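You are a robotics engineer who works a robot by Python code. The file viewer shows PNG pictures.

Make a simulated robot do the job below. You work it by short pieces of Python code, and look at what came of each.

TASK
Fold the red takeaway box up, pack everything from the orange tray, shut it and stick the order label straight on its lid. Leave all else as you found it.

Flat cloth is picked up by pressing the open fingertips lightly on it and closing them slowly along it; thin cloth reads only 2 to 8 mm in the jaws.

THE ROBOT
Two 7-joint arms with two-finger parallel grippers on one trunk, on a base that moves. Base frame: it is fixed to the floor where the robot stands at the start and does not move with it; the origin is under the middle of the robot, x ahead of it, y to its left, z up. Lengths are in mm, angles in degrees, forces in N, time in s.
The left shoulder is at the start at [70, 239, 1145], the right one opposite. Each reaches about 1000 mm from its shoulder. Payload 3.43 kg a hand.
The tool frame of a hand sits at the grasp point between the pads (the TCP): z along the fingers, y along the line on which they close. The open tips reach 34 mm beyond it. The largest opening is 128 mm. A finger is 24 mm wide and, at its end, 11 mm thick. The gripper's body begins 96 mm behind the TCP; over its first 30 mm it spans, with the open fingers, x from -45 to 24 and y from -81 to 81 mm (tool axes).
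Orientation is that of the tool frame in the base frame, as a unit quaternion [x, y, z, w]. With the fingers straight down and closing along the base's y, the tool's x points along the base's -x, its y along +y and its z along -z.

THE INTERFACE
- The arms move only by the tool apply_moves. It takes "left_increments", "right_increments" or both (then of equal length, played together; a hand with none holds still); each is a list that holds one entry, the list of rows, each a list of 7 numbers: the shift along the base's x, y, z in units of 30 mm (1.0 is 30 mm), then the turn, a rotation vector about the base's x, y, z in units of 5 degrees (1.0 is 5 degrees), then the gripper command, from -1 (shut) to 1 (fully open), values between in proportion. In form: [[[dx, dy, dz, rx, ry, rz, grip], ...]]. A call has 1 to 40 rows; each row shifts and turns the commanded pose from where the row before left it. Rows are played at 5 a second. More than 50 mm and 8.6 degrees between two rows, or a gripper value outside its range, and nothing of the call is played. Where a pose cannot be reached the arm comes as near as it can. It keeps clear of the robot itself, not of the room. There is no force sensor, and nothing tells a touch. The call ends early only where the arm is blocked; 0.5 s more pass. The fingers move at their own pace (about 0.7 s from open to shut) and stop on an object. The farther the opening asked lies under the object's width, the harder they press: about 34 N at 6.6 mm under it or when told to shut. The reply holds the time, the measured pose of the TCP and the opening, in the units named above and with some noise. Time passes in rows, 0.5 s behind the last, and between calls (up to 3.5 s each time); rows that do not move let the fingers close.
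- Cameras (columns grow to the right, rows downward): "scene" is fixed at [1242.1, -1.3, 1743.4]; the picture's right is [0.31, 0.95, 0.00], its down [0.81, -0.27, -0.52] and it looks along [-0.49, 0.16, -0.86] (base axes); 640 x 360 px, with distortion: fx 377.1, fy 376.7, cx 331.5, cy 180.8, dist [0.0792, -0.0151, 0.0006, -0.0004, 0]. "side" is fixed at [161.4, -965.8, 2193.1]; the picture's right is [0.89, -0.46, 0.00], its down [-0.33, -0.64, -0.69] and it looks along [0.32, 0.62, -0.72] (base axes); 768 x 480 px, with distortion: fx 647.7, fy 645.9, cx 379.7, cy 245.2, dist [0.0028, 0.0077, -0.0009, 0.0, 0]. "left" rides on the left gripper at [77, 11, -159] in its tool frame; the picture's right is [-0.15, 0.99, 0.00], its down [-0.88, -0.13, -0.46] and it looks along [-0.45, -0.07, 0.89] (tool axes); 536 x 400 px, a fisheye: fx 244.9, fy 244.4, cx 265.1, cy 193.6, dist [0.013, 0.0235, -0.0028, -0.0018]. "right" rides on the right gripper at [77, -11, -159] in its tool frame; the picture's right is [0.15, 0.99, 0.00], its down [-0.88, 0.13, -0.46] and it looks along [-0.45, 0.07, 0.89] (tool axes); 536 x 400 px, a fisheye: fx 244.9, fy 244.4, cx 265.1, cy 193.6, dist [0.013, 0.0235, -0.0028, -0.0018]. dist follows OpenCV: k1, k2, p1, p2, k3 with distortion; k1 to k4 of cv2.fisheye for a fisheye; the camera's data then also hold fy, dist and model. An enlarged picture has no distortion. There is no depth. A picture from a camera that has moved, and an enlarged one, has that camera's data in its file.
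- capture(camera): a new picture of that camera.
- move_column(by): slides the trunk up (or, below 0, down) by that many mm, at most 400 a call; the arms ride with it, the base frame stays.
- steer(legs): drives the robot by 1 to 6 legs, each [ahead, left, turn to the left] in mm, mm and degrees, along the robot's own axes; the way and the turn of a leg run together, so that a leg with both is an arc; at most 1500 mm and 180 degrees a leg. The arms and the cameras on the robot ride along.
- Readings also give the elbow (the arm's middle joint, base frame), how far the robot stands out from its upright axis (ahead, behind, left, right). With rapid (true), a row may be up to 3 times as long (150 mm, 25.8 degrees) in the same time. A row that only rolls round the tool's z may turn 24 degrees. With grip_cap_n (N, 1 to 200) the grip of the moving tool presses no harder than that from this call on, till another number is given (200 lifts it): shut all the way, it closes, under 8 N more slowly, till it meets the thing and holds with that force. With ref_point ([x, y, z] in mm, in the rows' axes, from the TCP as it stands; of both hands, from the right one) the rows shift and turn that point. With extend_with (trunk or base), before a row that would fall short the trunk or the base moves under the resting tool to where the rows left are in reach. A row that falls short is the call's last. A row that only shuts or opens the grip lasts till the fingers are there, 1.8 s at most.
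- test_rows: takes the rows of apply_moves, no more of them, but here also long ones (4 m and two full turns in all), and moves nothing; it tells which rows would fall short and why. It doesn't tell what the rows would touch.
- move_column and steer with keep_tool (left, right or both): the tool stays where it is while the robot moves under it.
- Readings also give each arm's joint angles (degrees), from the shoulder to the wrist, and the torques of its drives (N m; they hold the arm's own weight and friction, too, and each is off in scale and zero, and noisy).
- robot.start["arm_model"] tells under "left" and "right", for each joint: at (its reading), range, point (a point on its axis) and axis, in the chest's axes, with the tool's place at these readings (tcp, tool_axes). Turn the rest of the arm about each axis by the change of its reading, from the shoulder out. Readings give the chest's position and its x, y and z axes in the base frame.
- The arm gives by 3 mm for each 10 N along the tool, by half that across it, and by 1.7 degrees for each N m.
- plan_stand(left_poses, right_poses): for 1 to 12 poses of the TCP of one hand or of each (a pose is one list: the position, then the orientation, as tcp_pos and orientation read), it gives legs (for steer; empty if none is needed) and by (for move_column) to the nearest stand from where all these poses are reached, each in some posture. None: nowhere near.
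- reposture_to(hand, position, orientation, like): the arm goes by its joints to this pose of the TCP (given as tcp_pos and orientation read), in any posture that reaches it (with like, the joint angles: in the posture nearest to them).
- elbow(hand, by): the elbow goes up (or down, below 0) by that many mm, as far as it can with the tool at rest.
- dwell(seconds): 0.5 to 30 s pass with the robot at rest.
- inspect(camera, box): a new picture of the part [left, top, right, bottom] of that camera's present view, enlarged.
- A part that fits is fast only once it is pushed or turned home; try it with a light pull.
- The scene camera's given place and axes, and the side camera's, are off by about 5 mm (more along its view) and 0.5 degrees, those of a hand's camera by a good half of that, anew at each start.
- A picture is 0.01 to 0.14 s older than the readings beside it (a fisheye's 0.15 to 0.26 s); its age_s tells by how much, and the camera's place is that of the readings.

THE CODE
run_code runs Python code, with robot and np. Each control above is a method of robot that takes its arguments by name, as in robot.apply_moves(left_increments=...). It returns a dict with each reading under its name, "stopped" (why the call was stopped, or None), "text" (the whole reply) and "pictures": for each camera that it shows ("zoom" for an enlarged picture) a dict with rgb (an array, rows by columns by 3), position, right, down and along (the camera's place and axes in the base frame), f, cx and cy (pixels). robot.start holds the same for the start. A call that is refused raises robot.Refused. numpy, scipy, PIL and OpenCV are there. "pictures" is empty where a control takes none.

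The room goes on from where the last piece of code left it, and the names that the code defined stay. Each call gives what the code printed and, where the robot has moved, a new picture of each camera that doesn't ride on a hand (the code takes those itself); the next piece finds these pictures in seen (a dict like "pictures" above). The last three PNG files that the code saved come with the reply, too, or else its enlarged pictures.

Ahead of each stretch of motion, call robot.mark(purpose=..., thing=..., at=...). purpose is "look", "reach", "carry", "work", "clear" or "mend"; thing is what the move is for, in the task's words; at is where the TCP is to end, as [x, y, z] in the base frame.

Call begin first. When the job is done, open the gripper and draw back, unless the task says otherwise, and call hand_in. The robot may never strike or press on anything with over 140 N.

Request:
begin()

```text
The code runs in /workdir/runs/start0.
time_s: 0.0
left_tcp_pos: [500.6, 335.1, 1040.5]
left_orientation: [0.0, 1.0, 0.0, -0.001]
left_finger_gap: 128.3
left_joint angles: [82.9, 57.3, -57.4, 118.0, 99.4, -115.2, 61.7]
left_joint torques: [21.44, 2.39, 7.31, -0.51, 0.05, 0.01, 0.06]
left_elbow: [327.6, 588.7, 1131.9]
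right_tcp_pos: [492.0, -175.6, 1133.5]
right_orientation: [0.0, 1.0, 0.0, -0.001]
right_finger_gap: 128.0
right_joint angles: [99.3, 36.5, -63.8, 113.8, -68.8, 115.1, -96.1]
right_joint torques: [23.14, -1.87, 10.95, -2.43, 0.0, 0.19, 0.07]
right_elbow: [427.7, -470.1, 1215.7]
trunk travel left (down, up): [-625.0, 315.0]
robot x, y, heading: [-1.7, 0.5, 0.1]
stands out: [556.0, 299.0, 669.0, 550.0]
chest position: [4.8, 1.3, 1145.7]
chest axes: [[1.0, 0.0, -0.0039], [0.0, 1.0, -0.0006], [0.0039, 0.0006, 1.0]]
at 0 s; pictures: scene, side
```

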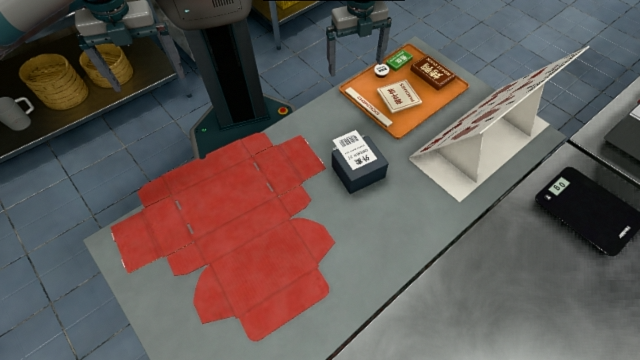

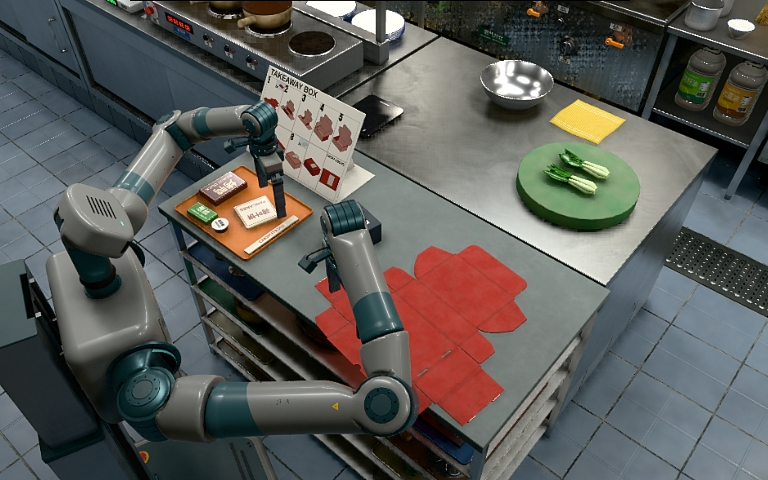

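```python
from PIL import Image
import json
def save(p,name): Image.fromarray(p['rgb']).save(name)
r=robot.inspect(camera='side',box=[250,55,380,215]); save(r['pictures']['zoom'],'card.png')
r=robot.inspect(camera='scene',box=[90,110,360,355]); save(r['pictures']['zoom'],'blank.png'); Zb=r['pictures']['zoom']
r=robot.inspect(camera='scene',box=[320,30,480,200]); save(r['pictures']['zoom'],'tray.png'); Zt=r['pictures']['zoom']
print({k:(v if k!='rgb' else v.shape) for k,v in Zb.items()})
print(robot.start.keys())
print(robot.start['arm_model'])
```

```text
{'position': array([ 1.2421e+03, -1.3000e+00,  1.7434e+03]), 'right': array([0.3144, 0.9493, 0.    ]), 'down': array([ 0.8126, -0.2691, -0.517 ]), 'along': array([-0.4908,  0.1625, -0.856 ]), 'f': 558.2, 'cx': 469.7, 'cy': 104.5, 'age_s': 0.039, 'rgb': (358, 640, 3)}
dict_keys(['stopped', 'text', 'time_s', 'left_tcp_pos', 'left_orientation', 'left_finger_gap', 'left_joint angles', 'left_joint torques', 'left_elbow', 'right_tcp_pos', 'right_orientation', 'right_finger_gap', 'right_joint angles', 'right_joint torques', 'right_elbow', 'trunk travel left (down, up)', 'robot x, y, heading', 'stands out', 'chest position', 'chest axes', 'pictures', 'arm_model'])
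{'left': {'at': [82.86, 57.26, -57.35, 118.03, 99.44, -115.17, 61.74], 'range': [[-66.0, 170.0], [-23.0, 147.0], [-147.0, 147.0], [2.0, 144.0], [-164.0, 164.0], [-115.0, 115.0], [-172.0, 172.0]], 'point': [[65.6, 162.6, 0.7], [65.6, 238.7, 0.8], [134.6, 346.8, -7.5], [320.7, 584.2, -12.2], [393.8, 515.6, 38.9], [491.2, 333.0, 136.7], [491.6, 333.1, 81.7]], 'axis': [[0.0, -1.0, -0.0006], [0.1204, -0.0006, 0.9927], [-0.537, -0.8411, 0.0646], [0.3491, -0.2913, -0.8907], [-0.4256, 0.7975, -0.4276], [-0.8808, -0.4735, -0.0063], [-0.0067, -0.0007, 1.0]], 'slides': [False, False, False, False, False, False, False], 'tcp': [492.8, 333.2, -99.3], 'tool_axes': [[-1.0, -0.0001, -0.0067], [-0.0001, 1.0, 0.0007], [0.0067, 0.0007, -1.0]]}, 'right': {'at': [99.31, 36.46, -63.82, 113.81, -68.83, 115.12, -96.15], 'range': [[-66.0, 170.0], [-23.0, 147.0], [-147.0, 147.0], [2.0, 144.0], [-164.0, 164.0], [-115.0, 115.0], [-172.0, 172.0]], 'point': [[65.6, -164.0, 0.5], [65.6, -240.1, 0.5], [167.5, -316.5, 17.5], [420.2, -471.2, 74.5], [460.0, -382.5, 131.2], [481.5, -176.5, 228.6], [481.9, -176.4, 173.6]], 'axis': [[0.0, -1.0, -0.0006], [0.1656, 0.0006, -0.9862], [0.7932, -0.5943, 0.1328], [-0.4071, -0.3554, 0.8414], [0.0941, 0.9, 0.4256], [-0.9942, 0.1071, -0.0066], [0.0067, 0.0005, -1.0]], 'slides': [False, False, False, False, False, False, False], 'tcp': [483.1, -176.4, -7.4], 'tool_axes': [[-1.0, 0.0, -0.0067], [0.0, 1.0, 0.0005], [0.0067, 0.0005, -1.0]]}}
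at 0 s; pictures: card.png, blank.png, tray.png
```

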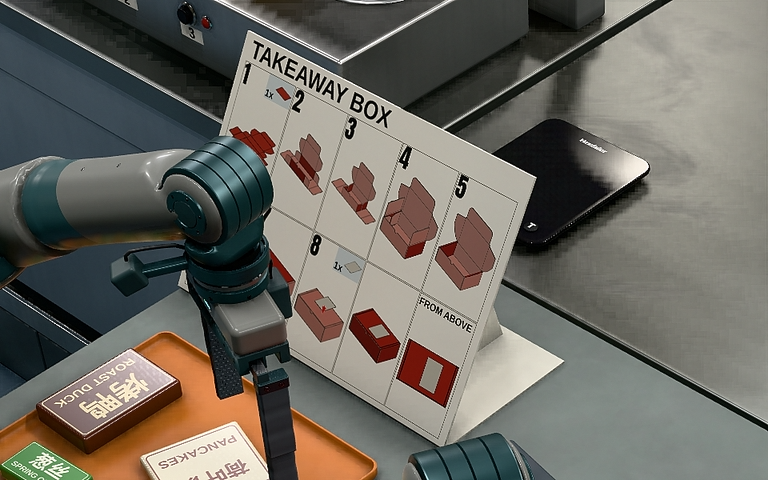

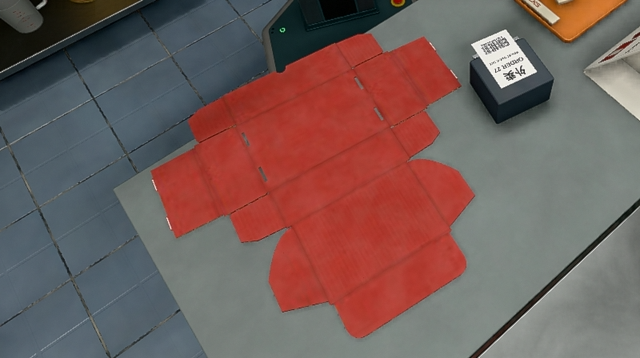

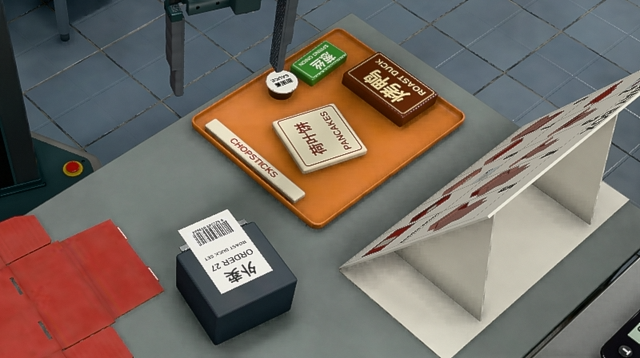

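```python
rl=robot.capture(camera='left'); save(rl['pictures']['left'],'l.png'); L0=rl['pictures']['left']
rr=robot.capture(camera='right'); save(rr['pictures']['right'],'r.png'); R0=rr['pictures']['right']
print({k:(v if k!='rgb' else v.shape) for k,v in L0.items()})
print({k:(v if k!='rgb' else v.shape) for k,v in R0.items()})
r=robot.inspect(camera='side',box=[270,85,360,145]); save(r['pictures']['zoom'],'card.png')
S0=robot.start['pictures']
print({k:(v if k!='rgb' else v.shape) for k,v in S0['scene'].items()})
```

```text
{'position': array([ 422.9,  345.5, 1199.4]), 'right': array([0.1468, 0.9891, 0.0015]), 'down': array([ 0.8813, -0.1314,  0.4539]), 'along': array([ 0.4492, -0.0653, -0.891 ]), 'f': 244.9, 'cx': 265.1, 'cy': 193.6, 'fy': 244.4, 'dist': array([ 0.013 ,  0.0235, -0.0028, -0.0018]), 'model': 'fisheye', 'age_s': 0.19, 'rgb': (400, 536, 3)}
{'position': array([ 415.8, -184.7, 1291.7]), 'right': array([-0.1465,  0.9892, -0.0024]), 'down': array([0.8814, 0.1317, 0.4536]), 'along': array([ 0.449 ,  0.0643, -0.8912]), 'f': 244.9, 'cx': 265.1, 'cy': 193.6, 'fy': 244.4, 'dist': array([ 0.013 ,  0.0235, -0.0028, -0.0018]), 'model': 'fisheye', 'age_s': 0.23, 'rgb': (400, 536, 3)}
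{'position': array([ 1.2421e+03, -1.3000e+00,  1.7434e+03]), 'right': array([0.3144, 0.9493, 0.    ]), 'down': array([ 0.8126, -0.2691, -0.517 ]), 'along': array([-0.4908,  0.1625, -0.856 ]), 'f': 377.1, 'cx': 331.5, 'cy': 180.8, 'fy': 376.7, 'dist': array([ 0.0792, -0.0151,  0.0006, -0.0004,  0.    ]), 'model': 'radial', 'age_s': 0.039, 'rgb': (360, 640, 3)}
at 0 s; pictures: l.png, r.png, card.png
```

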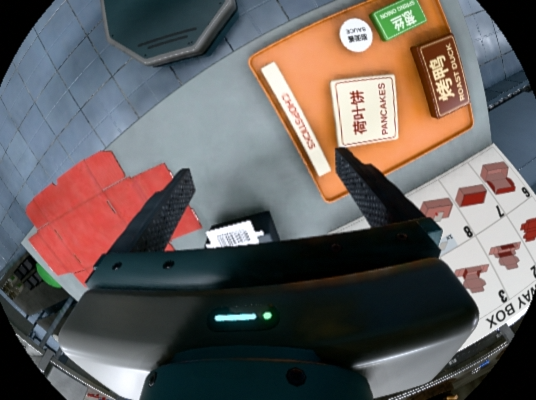

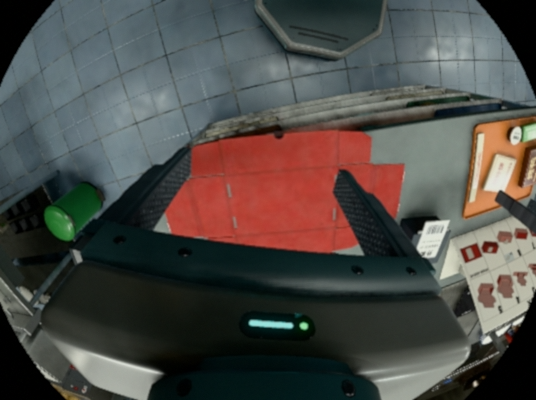

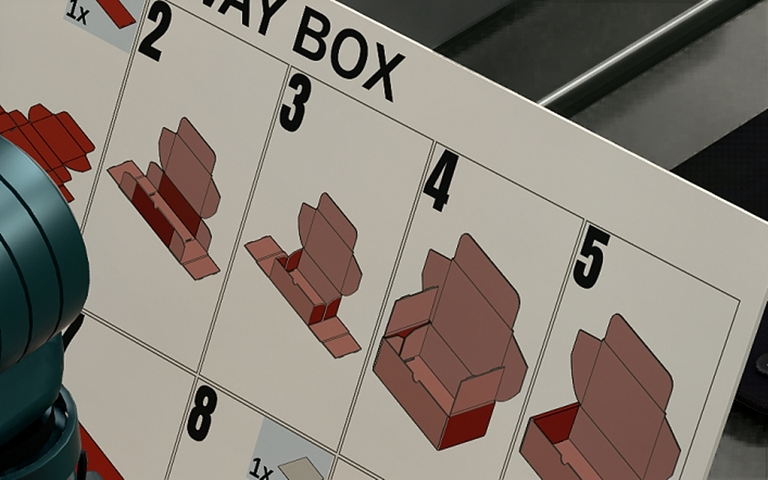

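```python
r=robot.inspect(camera='side',box=[285,125,365,200]); save(r['pictures']['zoom'],'card.png')
r=robot.inspect(camera='left',box=[400,135,536,320]); save(r['pictures']['zoom'],'card2.png')
r=robot.inspect(camera='right',box=[440,215,536,330]); save(r['pictures']['zoom'],'card3.png')
```

```text
at 0 s; pictures: card.png, card2.png, card3.png
```

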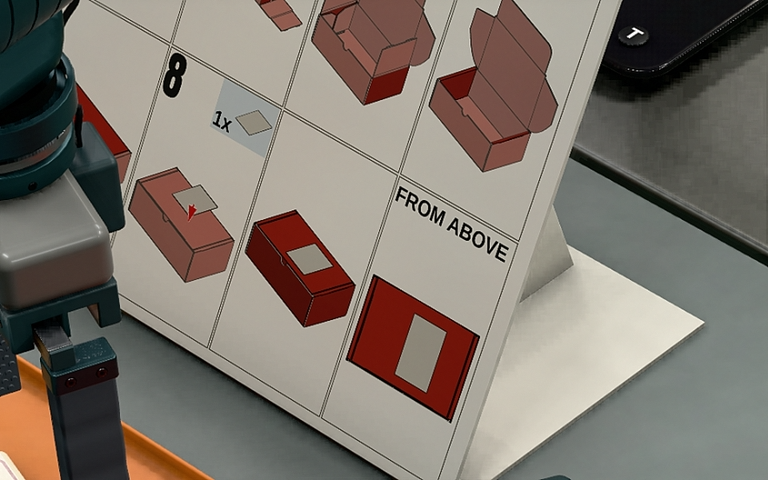

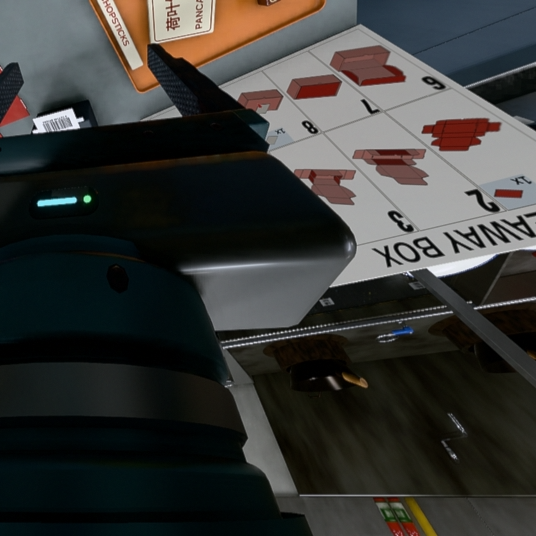

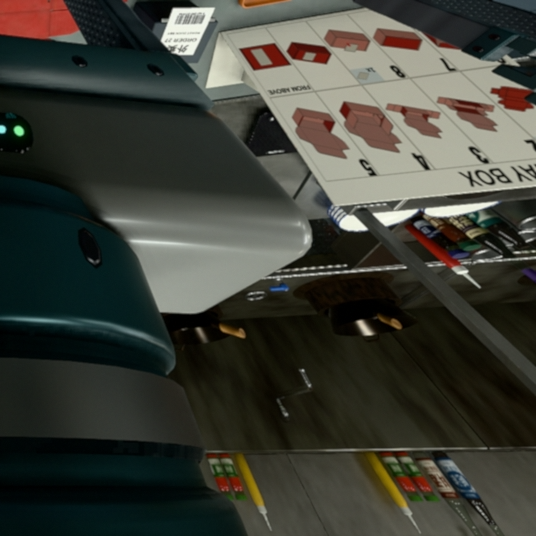

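```python
r=robot.inspect(camera='left',box=[445,152,525,232]); Image.fromarray(r['pictures']['zoom']['rgb']).rotate(180).resize((1072,1072),Image.LANCZOS).save('card2.png')
r=robot.inspect(camera='side',box=[275,95,330,145]); save(r['pictures']['zoom'],'card.png')
r=robot.inspect(camera='side',box=[305,100,360,155]); save(r['pictures']['zoom'],'card3.png')
```

```text
at 0 s; pictures: card2.png, card.png, card3.png
```

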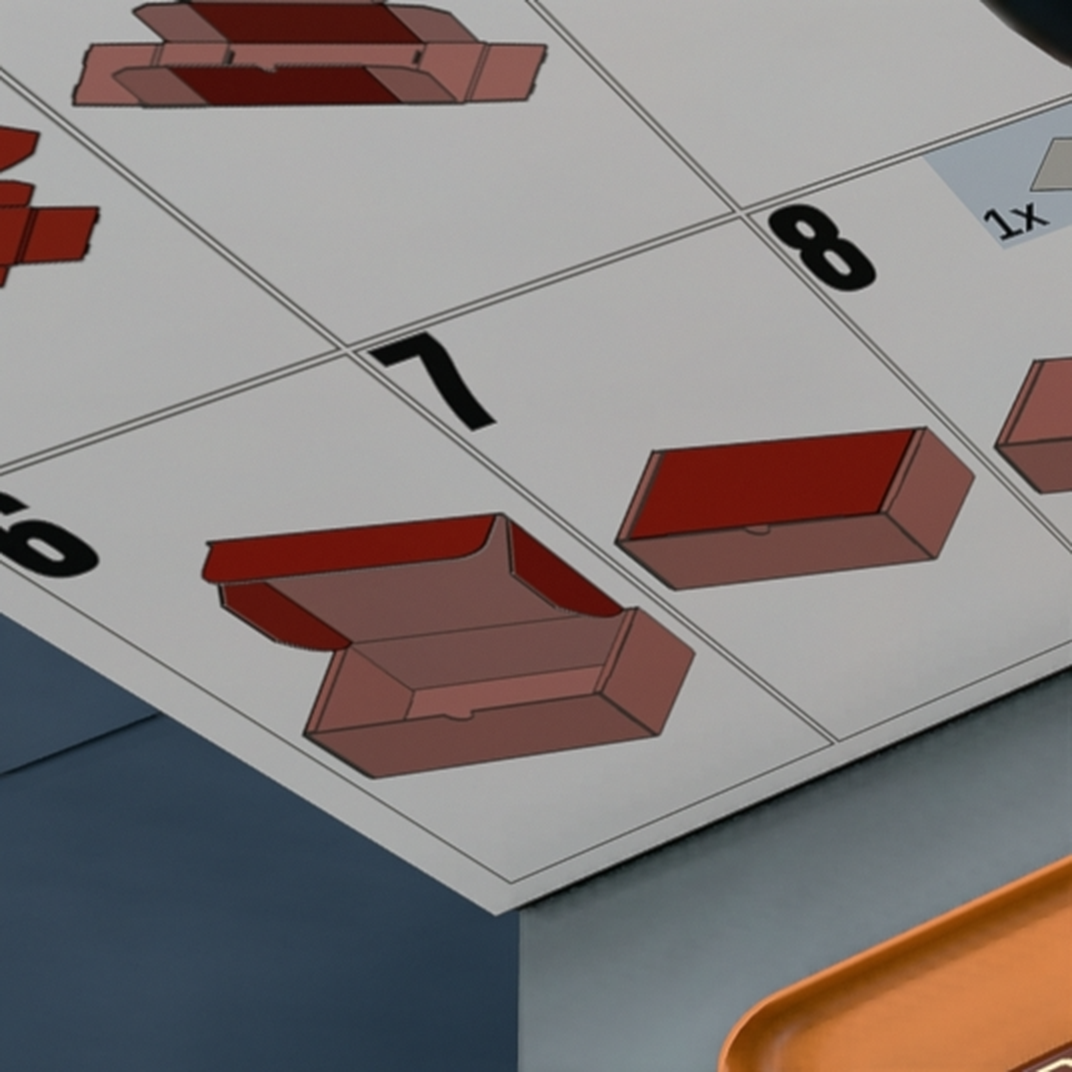

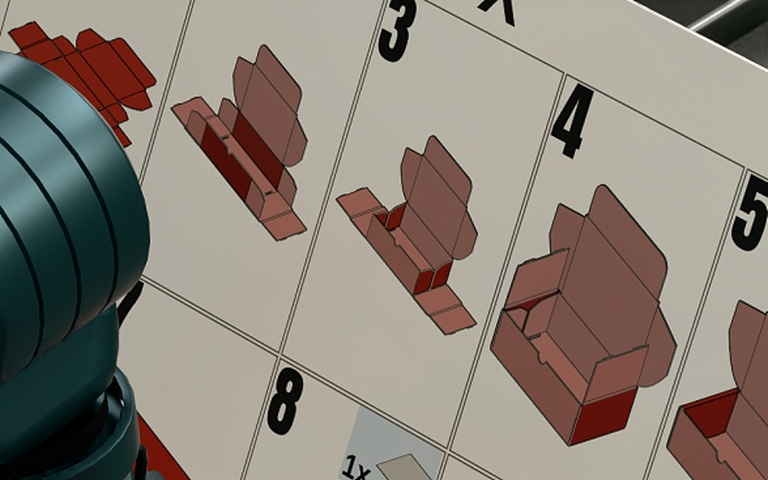

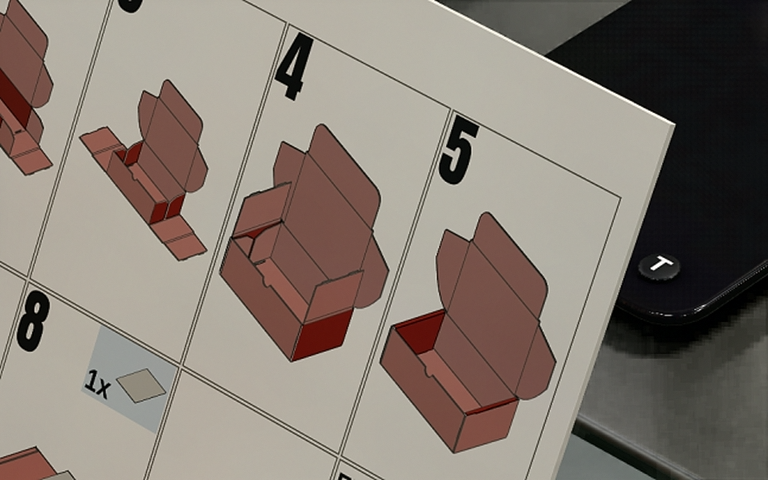

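```python
import cv2
from scipy.spatial.transform import Rotation as Rot
from scipy.optimize import least_squares
np.set_printoptions(precision=1,suppress=True,linewidth=160)
def camR(p):
    M=np.array([p['right'],p['down'],p['along']],float)
    U,_,Vt=np.linalg.svd(M); return U@Vt
def proj(p,X):
    X=np.atleast_2d(np.asarray(X,float)); c=(X-p['position'])@camR(p).T
    fy=p.get('fy',p['f']); m=p.get('model')
    if m=='fisheye':
        r=np.hypot(c[:,0],c[:,1]); th=np.arctan2(r,c[:,2]); k=p['dist']
        td=th*(1+k[0]*th**2+k[1]*th**4+k[2]*th**6+k[3]*th**8); s=td/np.maximum(r,1e-9)
        x=c[:,0]*s;y=c[:,1]*s
    else:
        x=c[:,0]/c[:,2];y=c[:,1]/c[:,2]
        if m=='radial':
            k1,k2,p1,p2,k3=p['dist']; r2=x*x+y*y; g=1+k1*r2+k2*r2*r2+k3*r2**3
            x,y=x*g+2*p1*x*y+p2*(r2+2*x*x), y*g+p1*(r2+2*y*y)+2*p2*x*y
    return np.stack([p['f']*x+p['cx'],fy*y+p['cy']],1)
def ray(p,uv):
    uv=np.asarray(uv,float).reshape(-1,1,2); fy=p.get('fy',p['f'])
    K=np.array([[p['f'],0,p['cx']],[0,fy,p['cy']],[0,0,1.]]); m=p.get('model')
    if m=='fisheye': n=cv2.fisheye.undistortPoints(uv,K,np.array(p['dist'],float))
    elif m=='radial': n=cv2.undistortPoints(uv,K,np.array(p['dist'],float))
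    else: n=cv2.undistortPoints(uv,K,None)
    n=n.reshape(-1,2); d=np.c_[n,np.ones(len(n))]@camR(p)
    return d/np.linalg.norm(d,axis=1,keepdims=True)
def onz(p,uv,z):
    d=ray(p,uv); t=(z-p['position'][2])/d[:,2]; return p['position']+d*t[:,None]
def tri(*obs):
    A=np.zeros((3,3));b=np.zeros(3);ds=[]
    for p,uv in obs:
        d=ray(p,uv)[0]; P=np.eye(3)-np.outer(d,d); A+=P;b+=P@p['position'];ds.append((P,p['position']))
    X=np.linalg.solve(A,b); return X,np.array([np.linalg.norm(P@(X-o)) for P,o in ds])
def zoom(cam,box,name=None):
    p=robot.inspect(camera=cam,box=[int(b) for b in box])['pictures']['zoom']
    if name: save(p,name)
    return p
def ortho(ps,z,x0,x1,y0,y1,s=2):
    # picture: up = +x, left = +y
    xs=x1-(np.arange(int((x1-x0)*s))+.5)/s; ys=y1-(np.arange(int((y1-y0)*s))+.5)/s
    YY,XX=np.meshgrid(ys,xs); P=np.stack([XX.ravel(),YY.ravel(),np.full(XX.size,z)],1)
    out=np.zeros(XX.shape+(3,),np.uint8)
    for p in ps:
        uv=proj(p,P).astype(np.float32).reshape(XX.shape+(2,)); h,w=p['rgb'].shape[:2]
        im=cv2.remap(p['rgb'],uv[...,0],uv[...,1],cv2.INTER_CUBIC)
        ok=(uv[...,0]>1)&(uv[...,0]<w-2)&(uv[...,1]>1)&(uv[...,1]<h-2)
        out[ok]=im[ok]
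    return out
A1=zoom('scene',[100,170,220,290],'a1.png')
A2=zoom('side',[380,320,510,440],'a2.png')
A3=zoom('right',[160,110,420,260],'a3.png')
```

```text
at 0 s; pictures: a1.png, a2.png, a3.png
```

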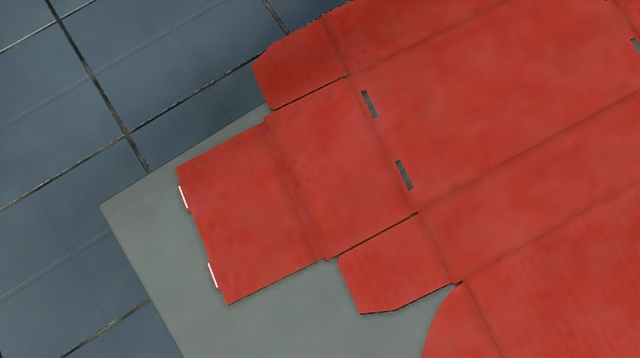

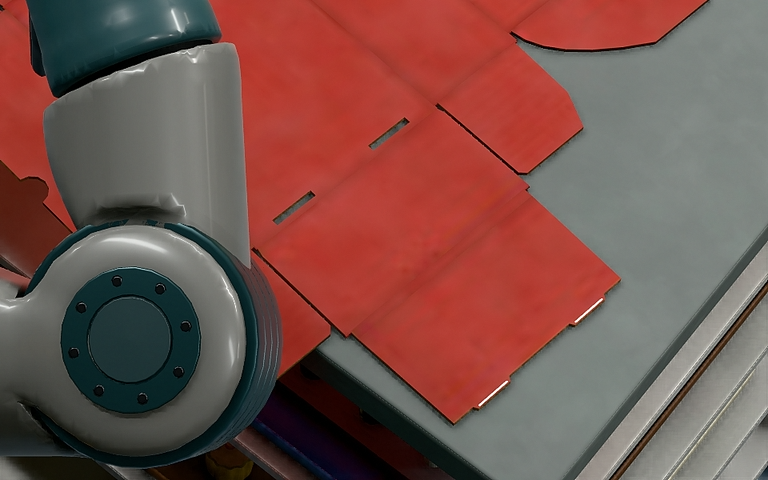

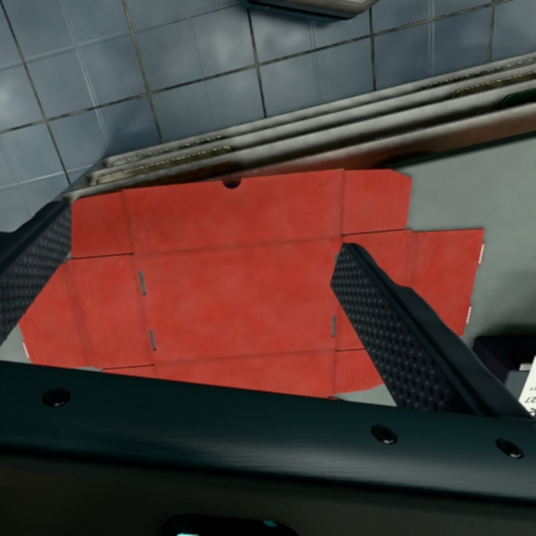

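```python
print(tri((A1,(369,104)),(A2,(294,207)),(A3,(142,283))))
print(tri((A1,(404,175)),(A2,(389,133)),(A3,(152,340))))
print(tri((A1,(369,104)),(A2,(294,207))),tri((A1,(369,104)),(A3,(142,283))),tri((A2,(294,207)),(A3,(142,283))))
print(tri((A1,(176,168)),(A2,(455,423))))
print(tri((A1,(228,304)),(A2,(620,280))))
print(tri((A1,(360,313)),(A2,(583,128))))
```

```text
(array([ 659.2, -235.2,  829.5]), array([8.3, 2.6, 8.3]))
(array([ 739.3, -215.4,  828.7]), array([7.4, 3.3, 7.9]))
(array([ 661.3, -239.7,  835.5]), array([3.3, 3.3])) (array([ 657.7, -236.1,  826.6]), array([8.1, 8.1])) (array([ 663.3, -228.5,  817.8]), array([2.7, 2.7]))
(array([ 671.2, -407. ,  833.8]), array([3.1, 3.1]))
(array([ 810.4, -372. ,  832.3]), array([2.3, 2.3]))
(array([ 852.5, -270.7,  833. ]), array([1.8, 1.8]))
at 0 s; pictures: none, as the robot has not moved
```

```python
tiles=[]
for y in range(0,360,55):
    for x in range(70,500,100):
        b=[x,min(y,300),x+107,min(y,300)+60]
        tiles.append(zoom('scene',b))
print(len(tiles),tiles[0]['f'])
def grid(im,x0,x1,y0,y1,s,step=50):
    im=im.copy()
    for x in range(int(np.ceil(x0/step)*step),int(x1),step):
        r=int((x1-x)*s); cv2.line(im,(0,r),(12,r),(255,255,0),1); cv2.putText(im,str(x),(14,r+4),0,0.4,(255,255,0),1)
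        for y in range(int(np.ceil(y0/step)*step),int(y1),step):
            cv2.drawMarker(im,(int((y1-y)*s),r),(255,255,0),cv2.MARKER_CROSS,5,1)
    for y in range(int(np.ceil(y0/step)*step),int(y1),step):
        c=int((y1-y)*s); cv2.putText(im,str(y),(c-12,14),0,0.4,(255,255,0),1)
    return im
O=ortho(tiles,830,450,1120,-480,260,2)
Image.fromarray(grid(O,450,1120,-480,260,2)).save('o.png')
```

```text
35 2265.3
at 0 s; pictures: o.png
```

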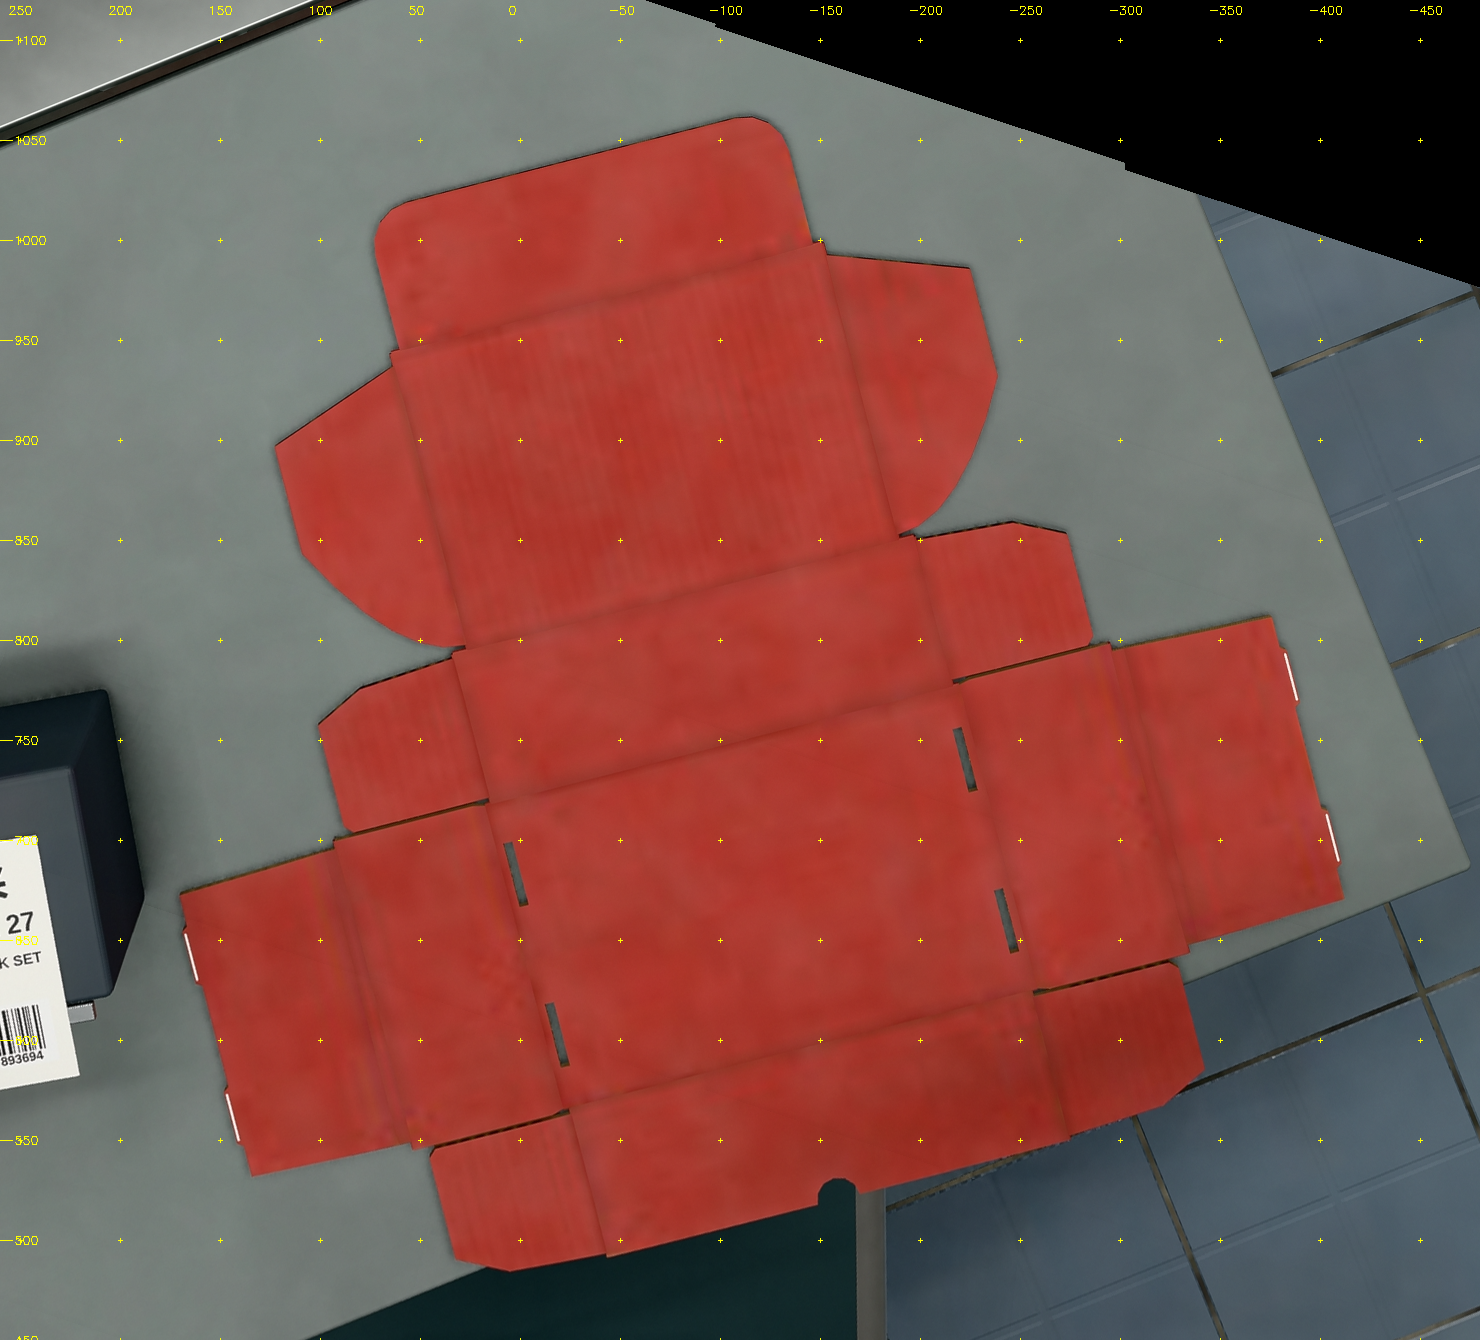

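```python
class Fr:
    def __init__(s,o,a): s.o=np.array(o,float); s.a=a; s.R=Rot.from_euler('z',a,degrees=True).as_matrix()
    def w(s,p): return np.asarray(p,float)@s.R.T+s.o
    def l(s,P): return (np.asarray(P,float)-s.o)@s.R
    def d(s,v): return np.asarray(v,float)@s.R.T
def orthoF(ps,F,z,x0,x1,y0,y1,s=2,step=20):
    xs=x1-(np.arange(int((x1-x0)*s))+.5)/s; ys=y1-(np.arange(int((y1-y0)*s))+.5)/s
    YY,XX=np.meshgrid(ys,xs); P=F.w(np.stack([XX.ravel(),YY.ravel(),np.full(XX.size,z)],1))
    out=np.zeros(XX.shape+(3,),np.uint8)
    for p in ps:
        uv=proj(p,P).astype(np.float32).reshape(XX.shape+(2,)); h,w=p['rgb'].shape[:2]
        im=cv2.remap(p['rgb'],uv[...,0],uv[...,1],cv2.INTER_CUBIC)
        ok=(uv[...,0]>1)&(uv[...,0]<w-2)&(uv[...,1]>1)&(uv[...,1]<h-2)
        out[ok]=im[ok]
    return grid(out,x0,x1,y0,y1,s,step) if step else out
B=Fr([671.5,-120.5,830],14.25)
Image.fromarray(orthoF(tiles,B,0,-170,170,-300,20,4)).save('o.png')
Image.fromarray(orthoF(tiles,B,0,60,400,-220,100,4)).save('o2.png')
```

```text
at 0 s; pictures: o.png, o2.png
```

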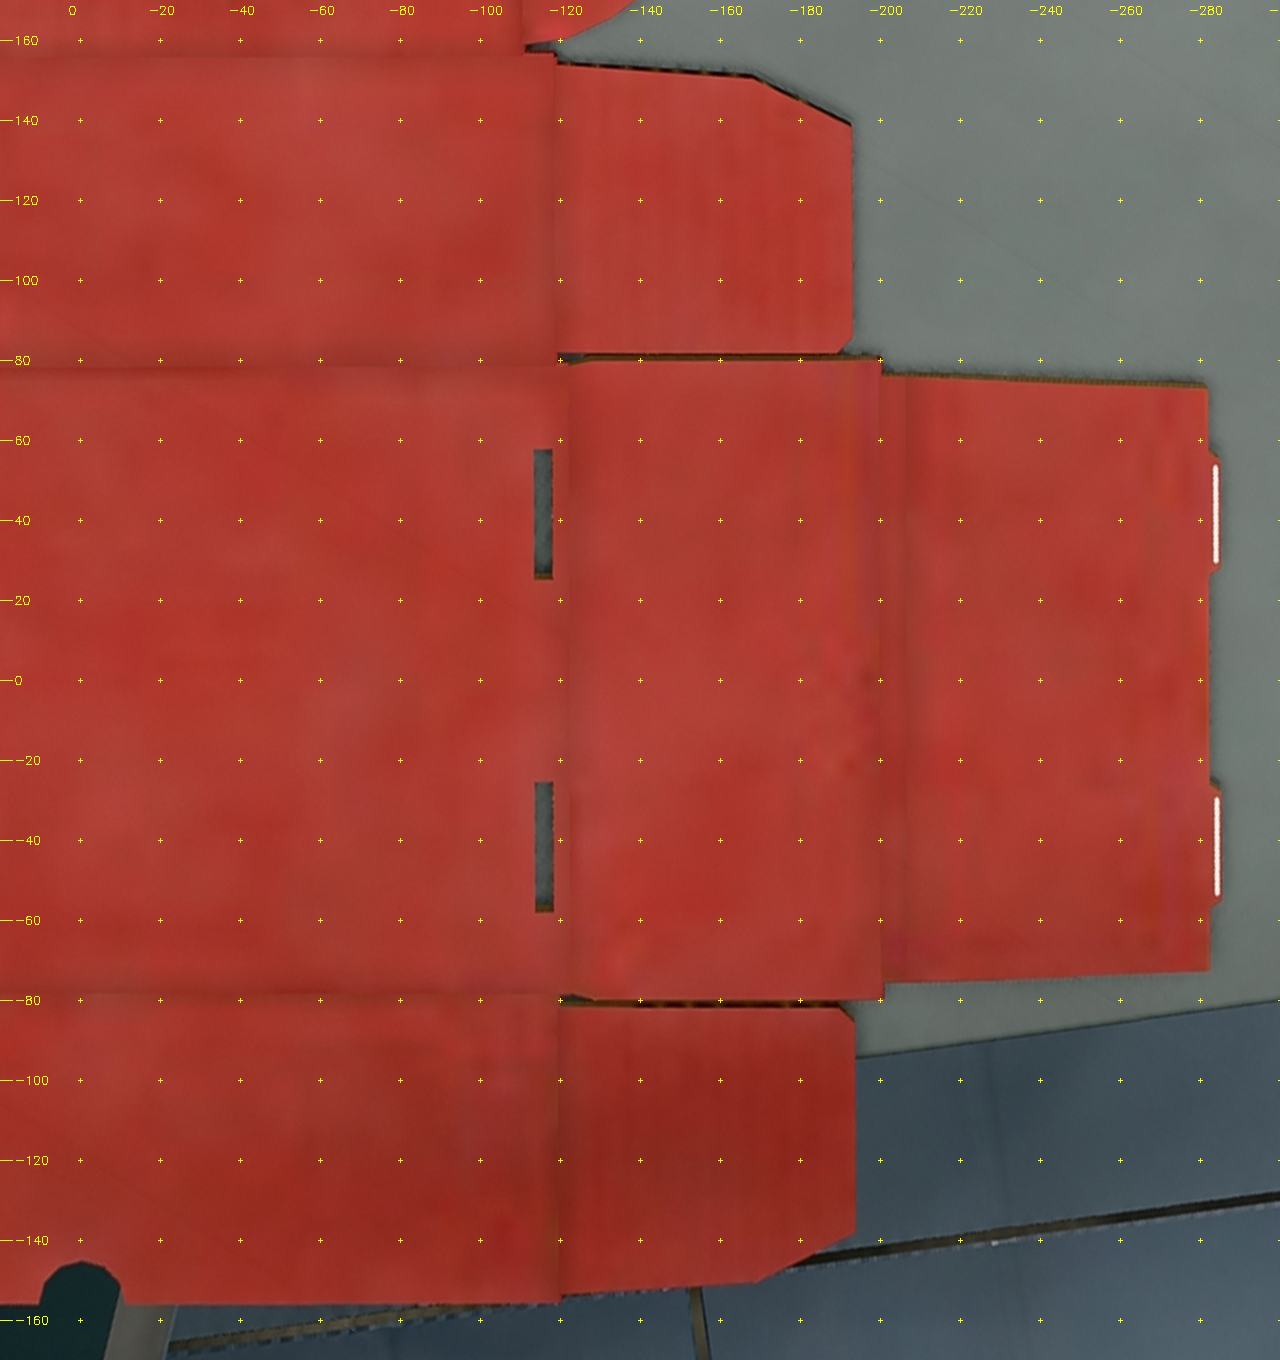

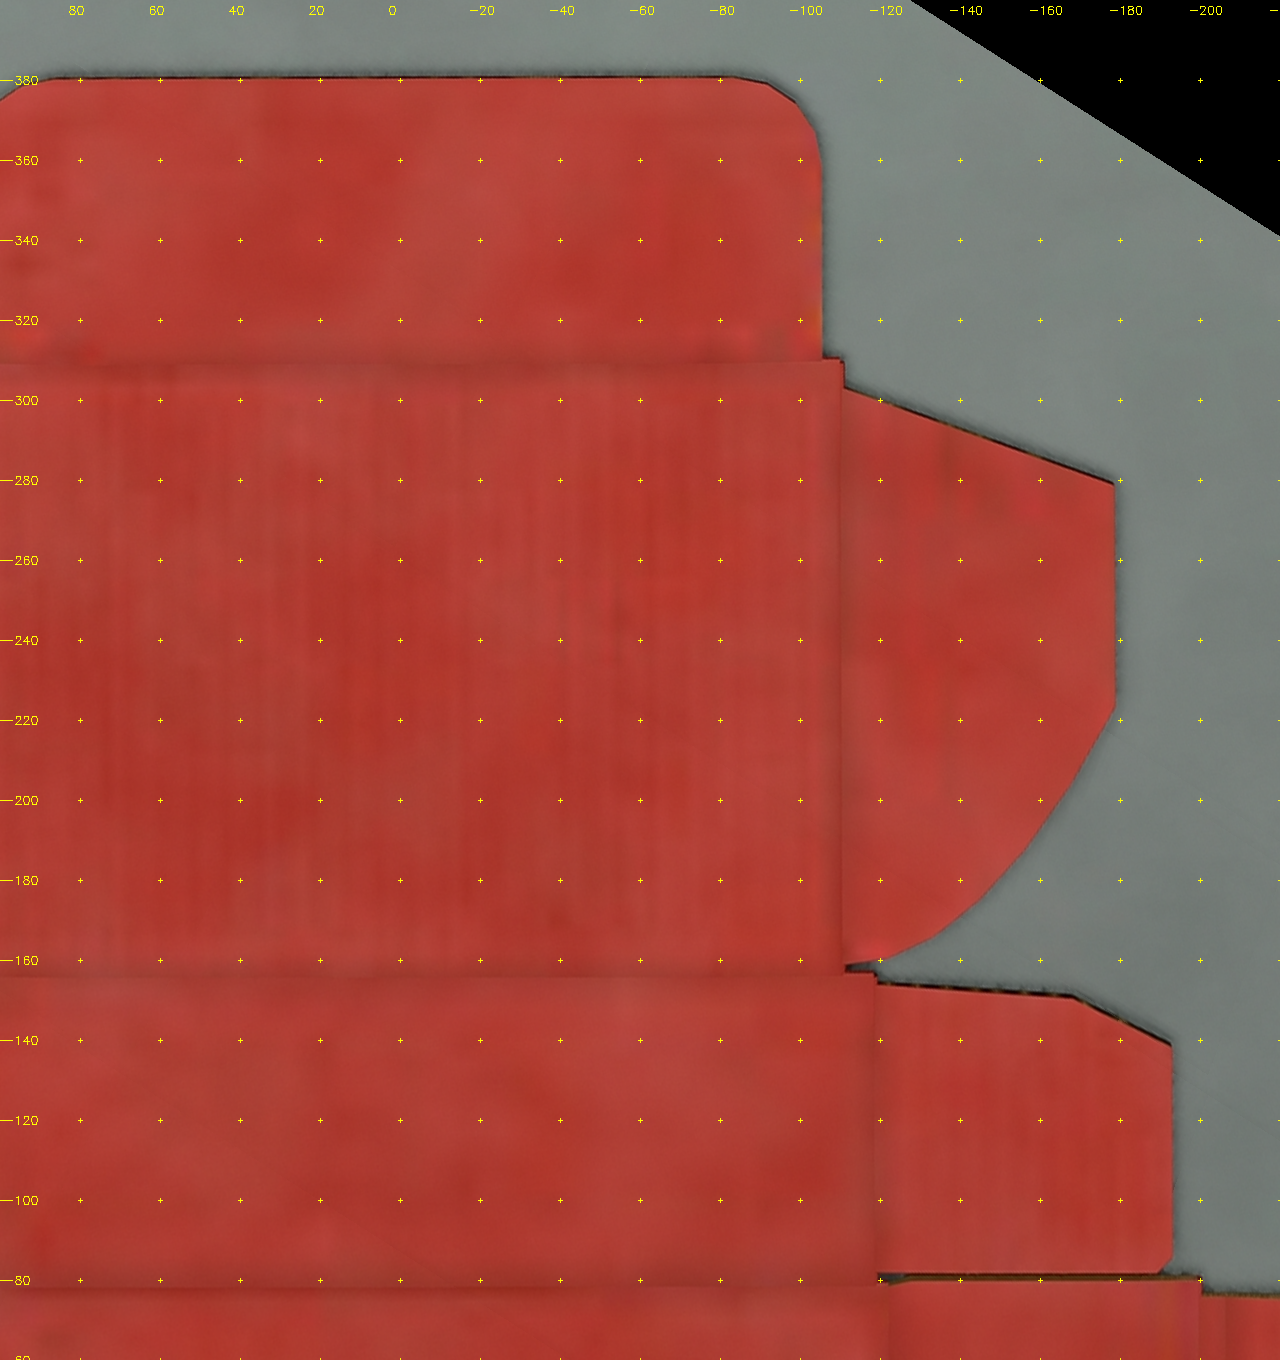

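```python
G1=zoom('scene',[300,0,440,85],'g1.png')
G2=zoom('scene',[50,0,210,100],'g2.png')
G3=zoom('side',[200,95,340,225],'g3.png')
```

```text
at 0 s; pictures: g1.png, g2.png, g3.png
```

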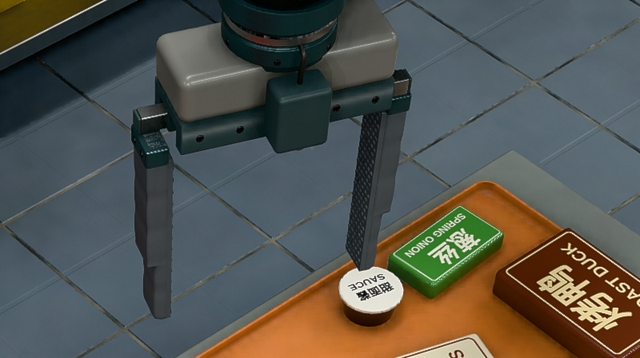

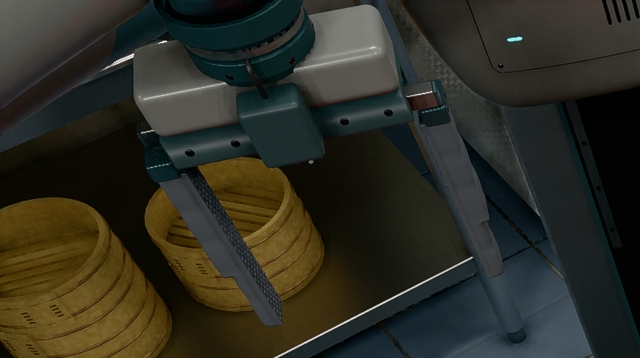

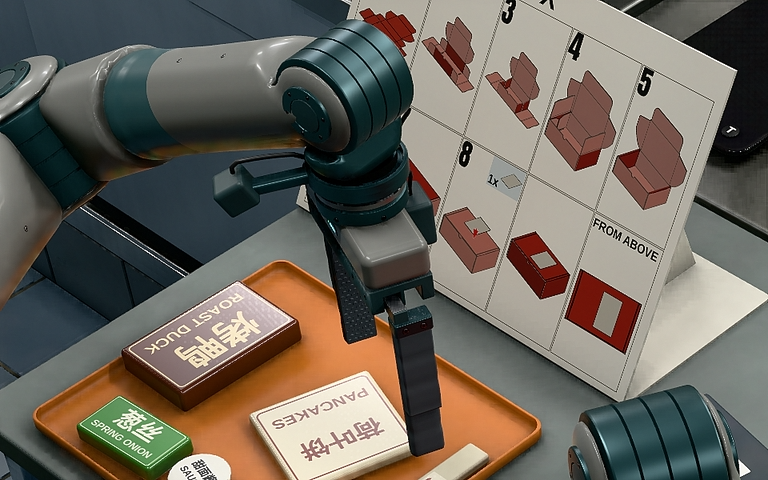

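```python
st=robot.start
def pose(r,h): return np.array(r[h+'_tcp_pos'],float),Rot.from_quat(r[h+'_orientation'])
def fingerbox(r,h,side):
    p,R=pose(r,h); g=r[h+'_finger_gap']/2
    pts=np.array([[x,side*y,z] for z in(34,-96) for y in (g,g+11) for x in(-12,12)])
    return p+R.apply(pts)
E=[(0,1),(2,3),(0,2),(1,3),(4,5),(6,7),(4,6),(5,7),(0,4),(1,5),(2,6),(3,7)]
def overlay(p,boxes,name,sc=2,lines=()):
    im=cv2.resize(p['rgb'],None,fx=sc,fy=sc,interpolation=cv2.INTER_CUBIC)
    T=lambda q:tuple(int(round(v)) for v in (q+.5)*sc-.5)
    for b in boxes:
        uv=proj(p,b)
        for i,j in E: cv2.line(im,T(uv[i]),T(uv[j]),(255,255,0),1)
    for l in lines:
        uv=proj(p,l)
        for i in range(len(uv)-1): cv2.line(im,T(uv[i]),T(uv[i+1]),(0,255,255),1)
    Image.fromarray(im).save(name)
F1=zoom('scene',[310,25,410,85]); F2=zoom('side',[235,160,315,220]); F3=zoom('scene',[85,35,190,95])
bx=[fingerbox(st,'left',1),fingerbox(st,'left',-1)]
overlay(F1,bx,'g1.png'); overlay(F2,bx,'g2.png'); overlay(F3,[fingerbox(st,'right',1),fingerbox(st,'right',-1)],'g3.png')
```

```text
at 0 s; pictures: g1.png, g2.png, g3.png
```

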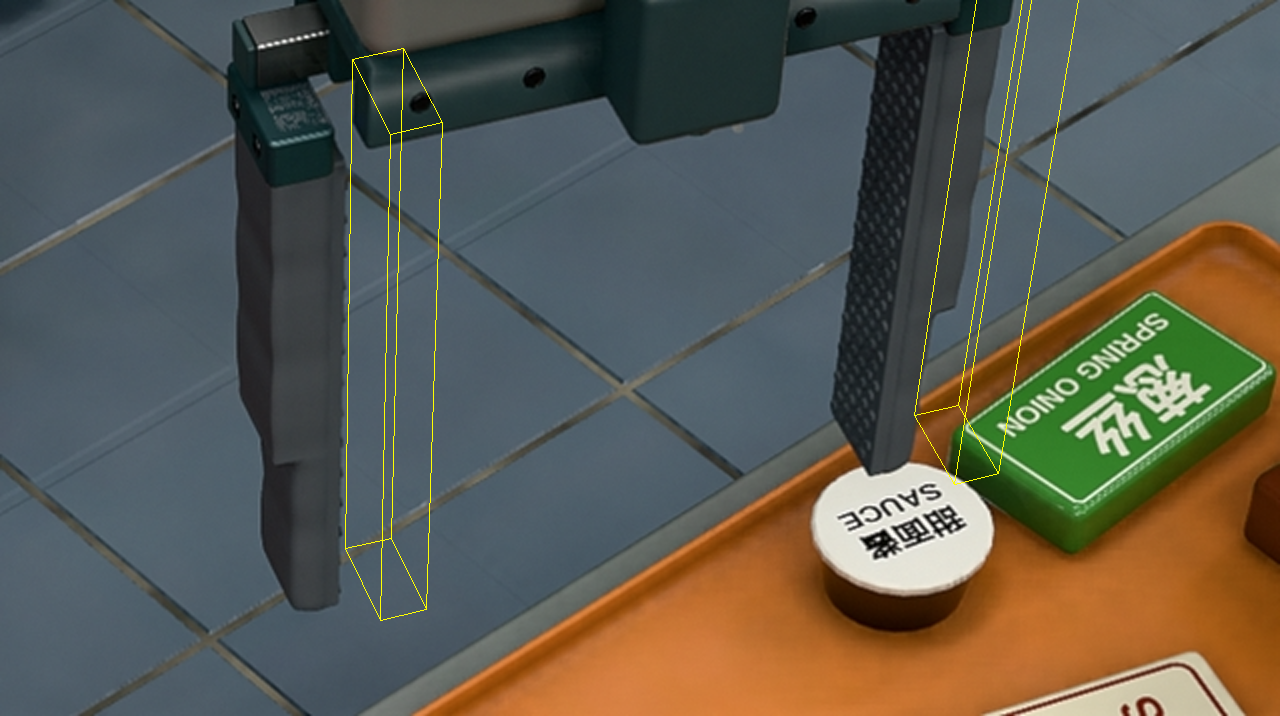

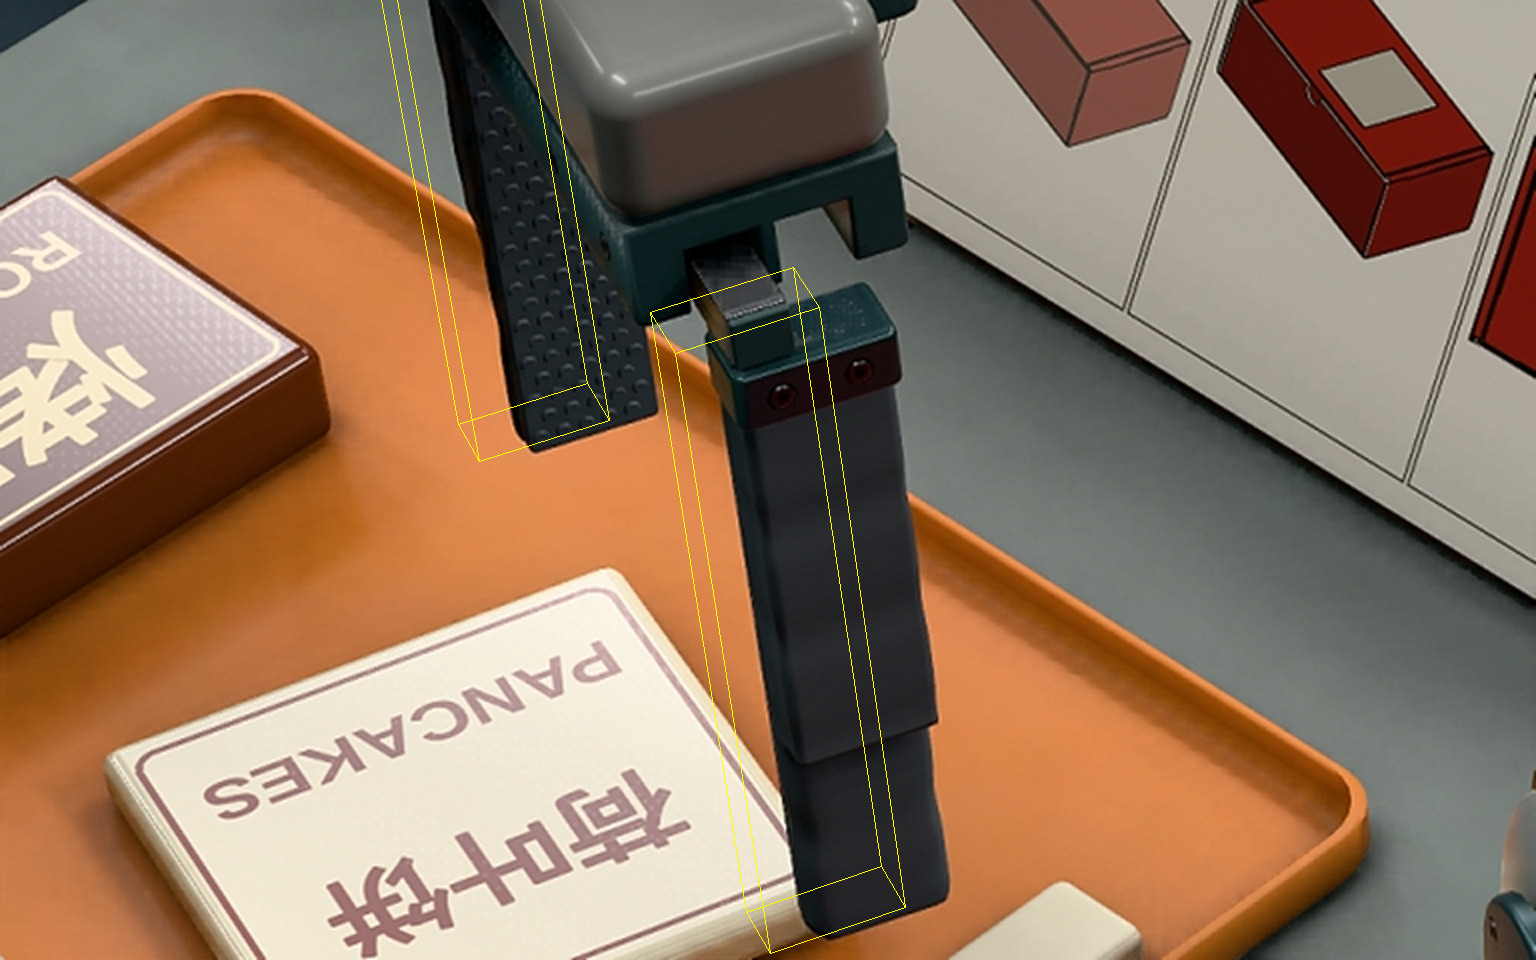

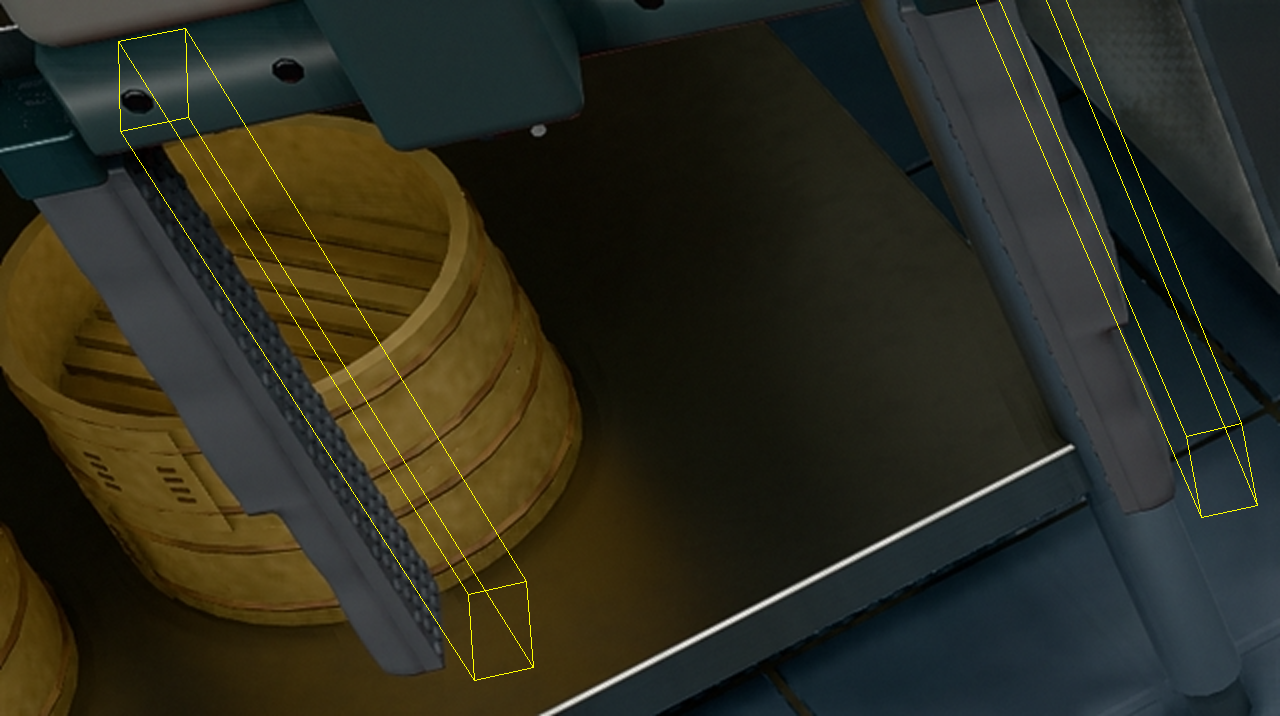

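```python
def up(p,name,sc=2): Image.fromarray(cv2.resize(p['rgb'],None,fx=sc,fy=sc,interpolation=cv2.INTER_CUBIC)).save(name)
RA=zoom('right',[170,130,280,240]); RB=zoom('right',[305,120,415,230]); 
overlay(RA,[fingerbox(st,'right',1),fingerbox(st,'right',-1)],'g1.png');overlay(RB,[fingerbox(st,'right',1),fingerbox(st,'right',-1)],'g2.png')
LA=zoom('left',[70,140,210,260]); overlay(LA,bx,'g3.png')
```

```text
at 0 s; pictures: g1.png, g2.png, g3.png
```

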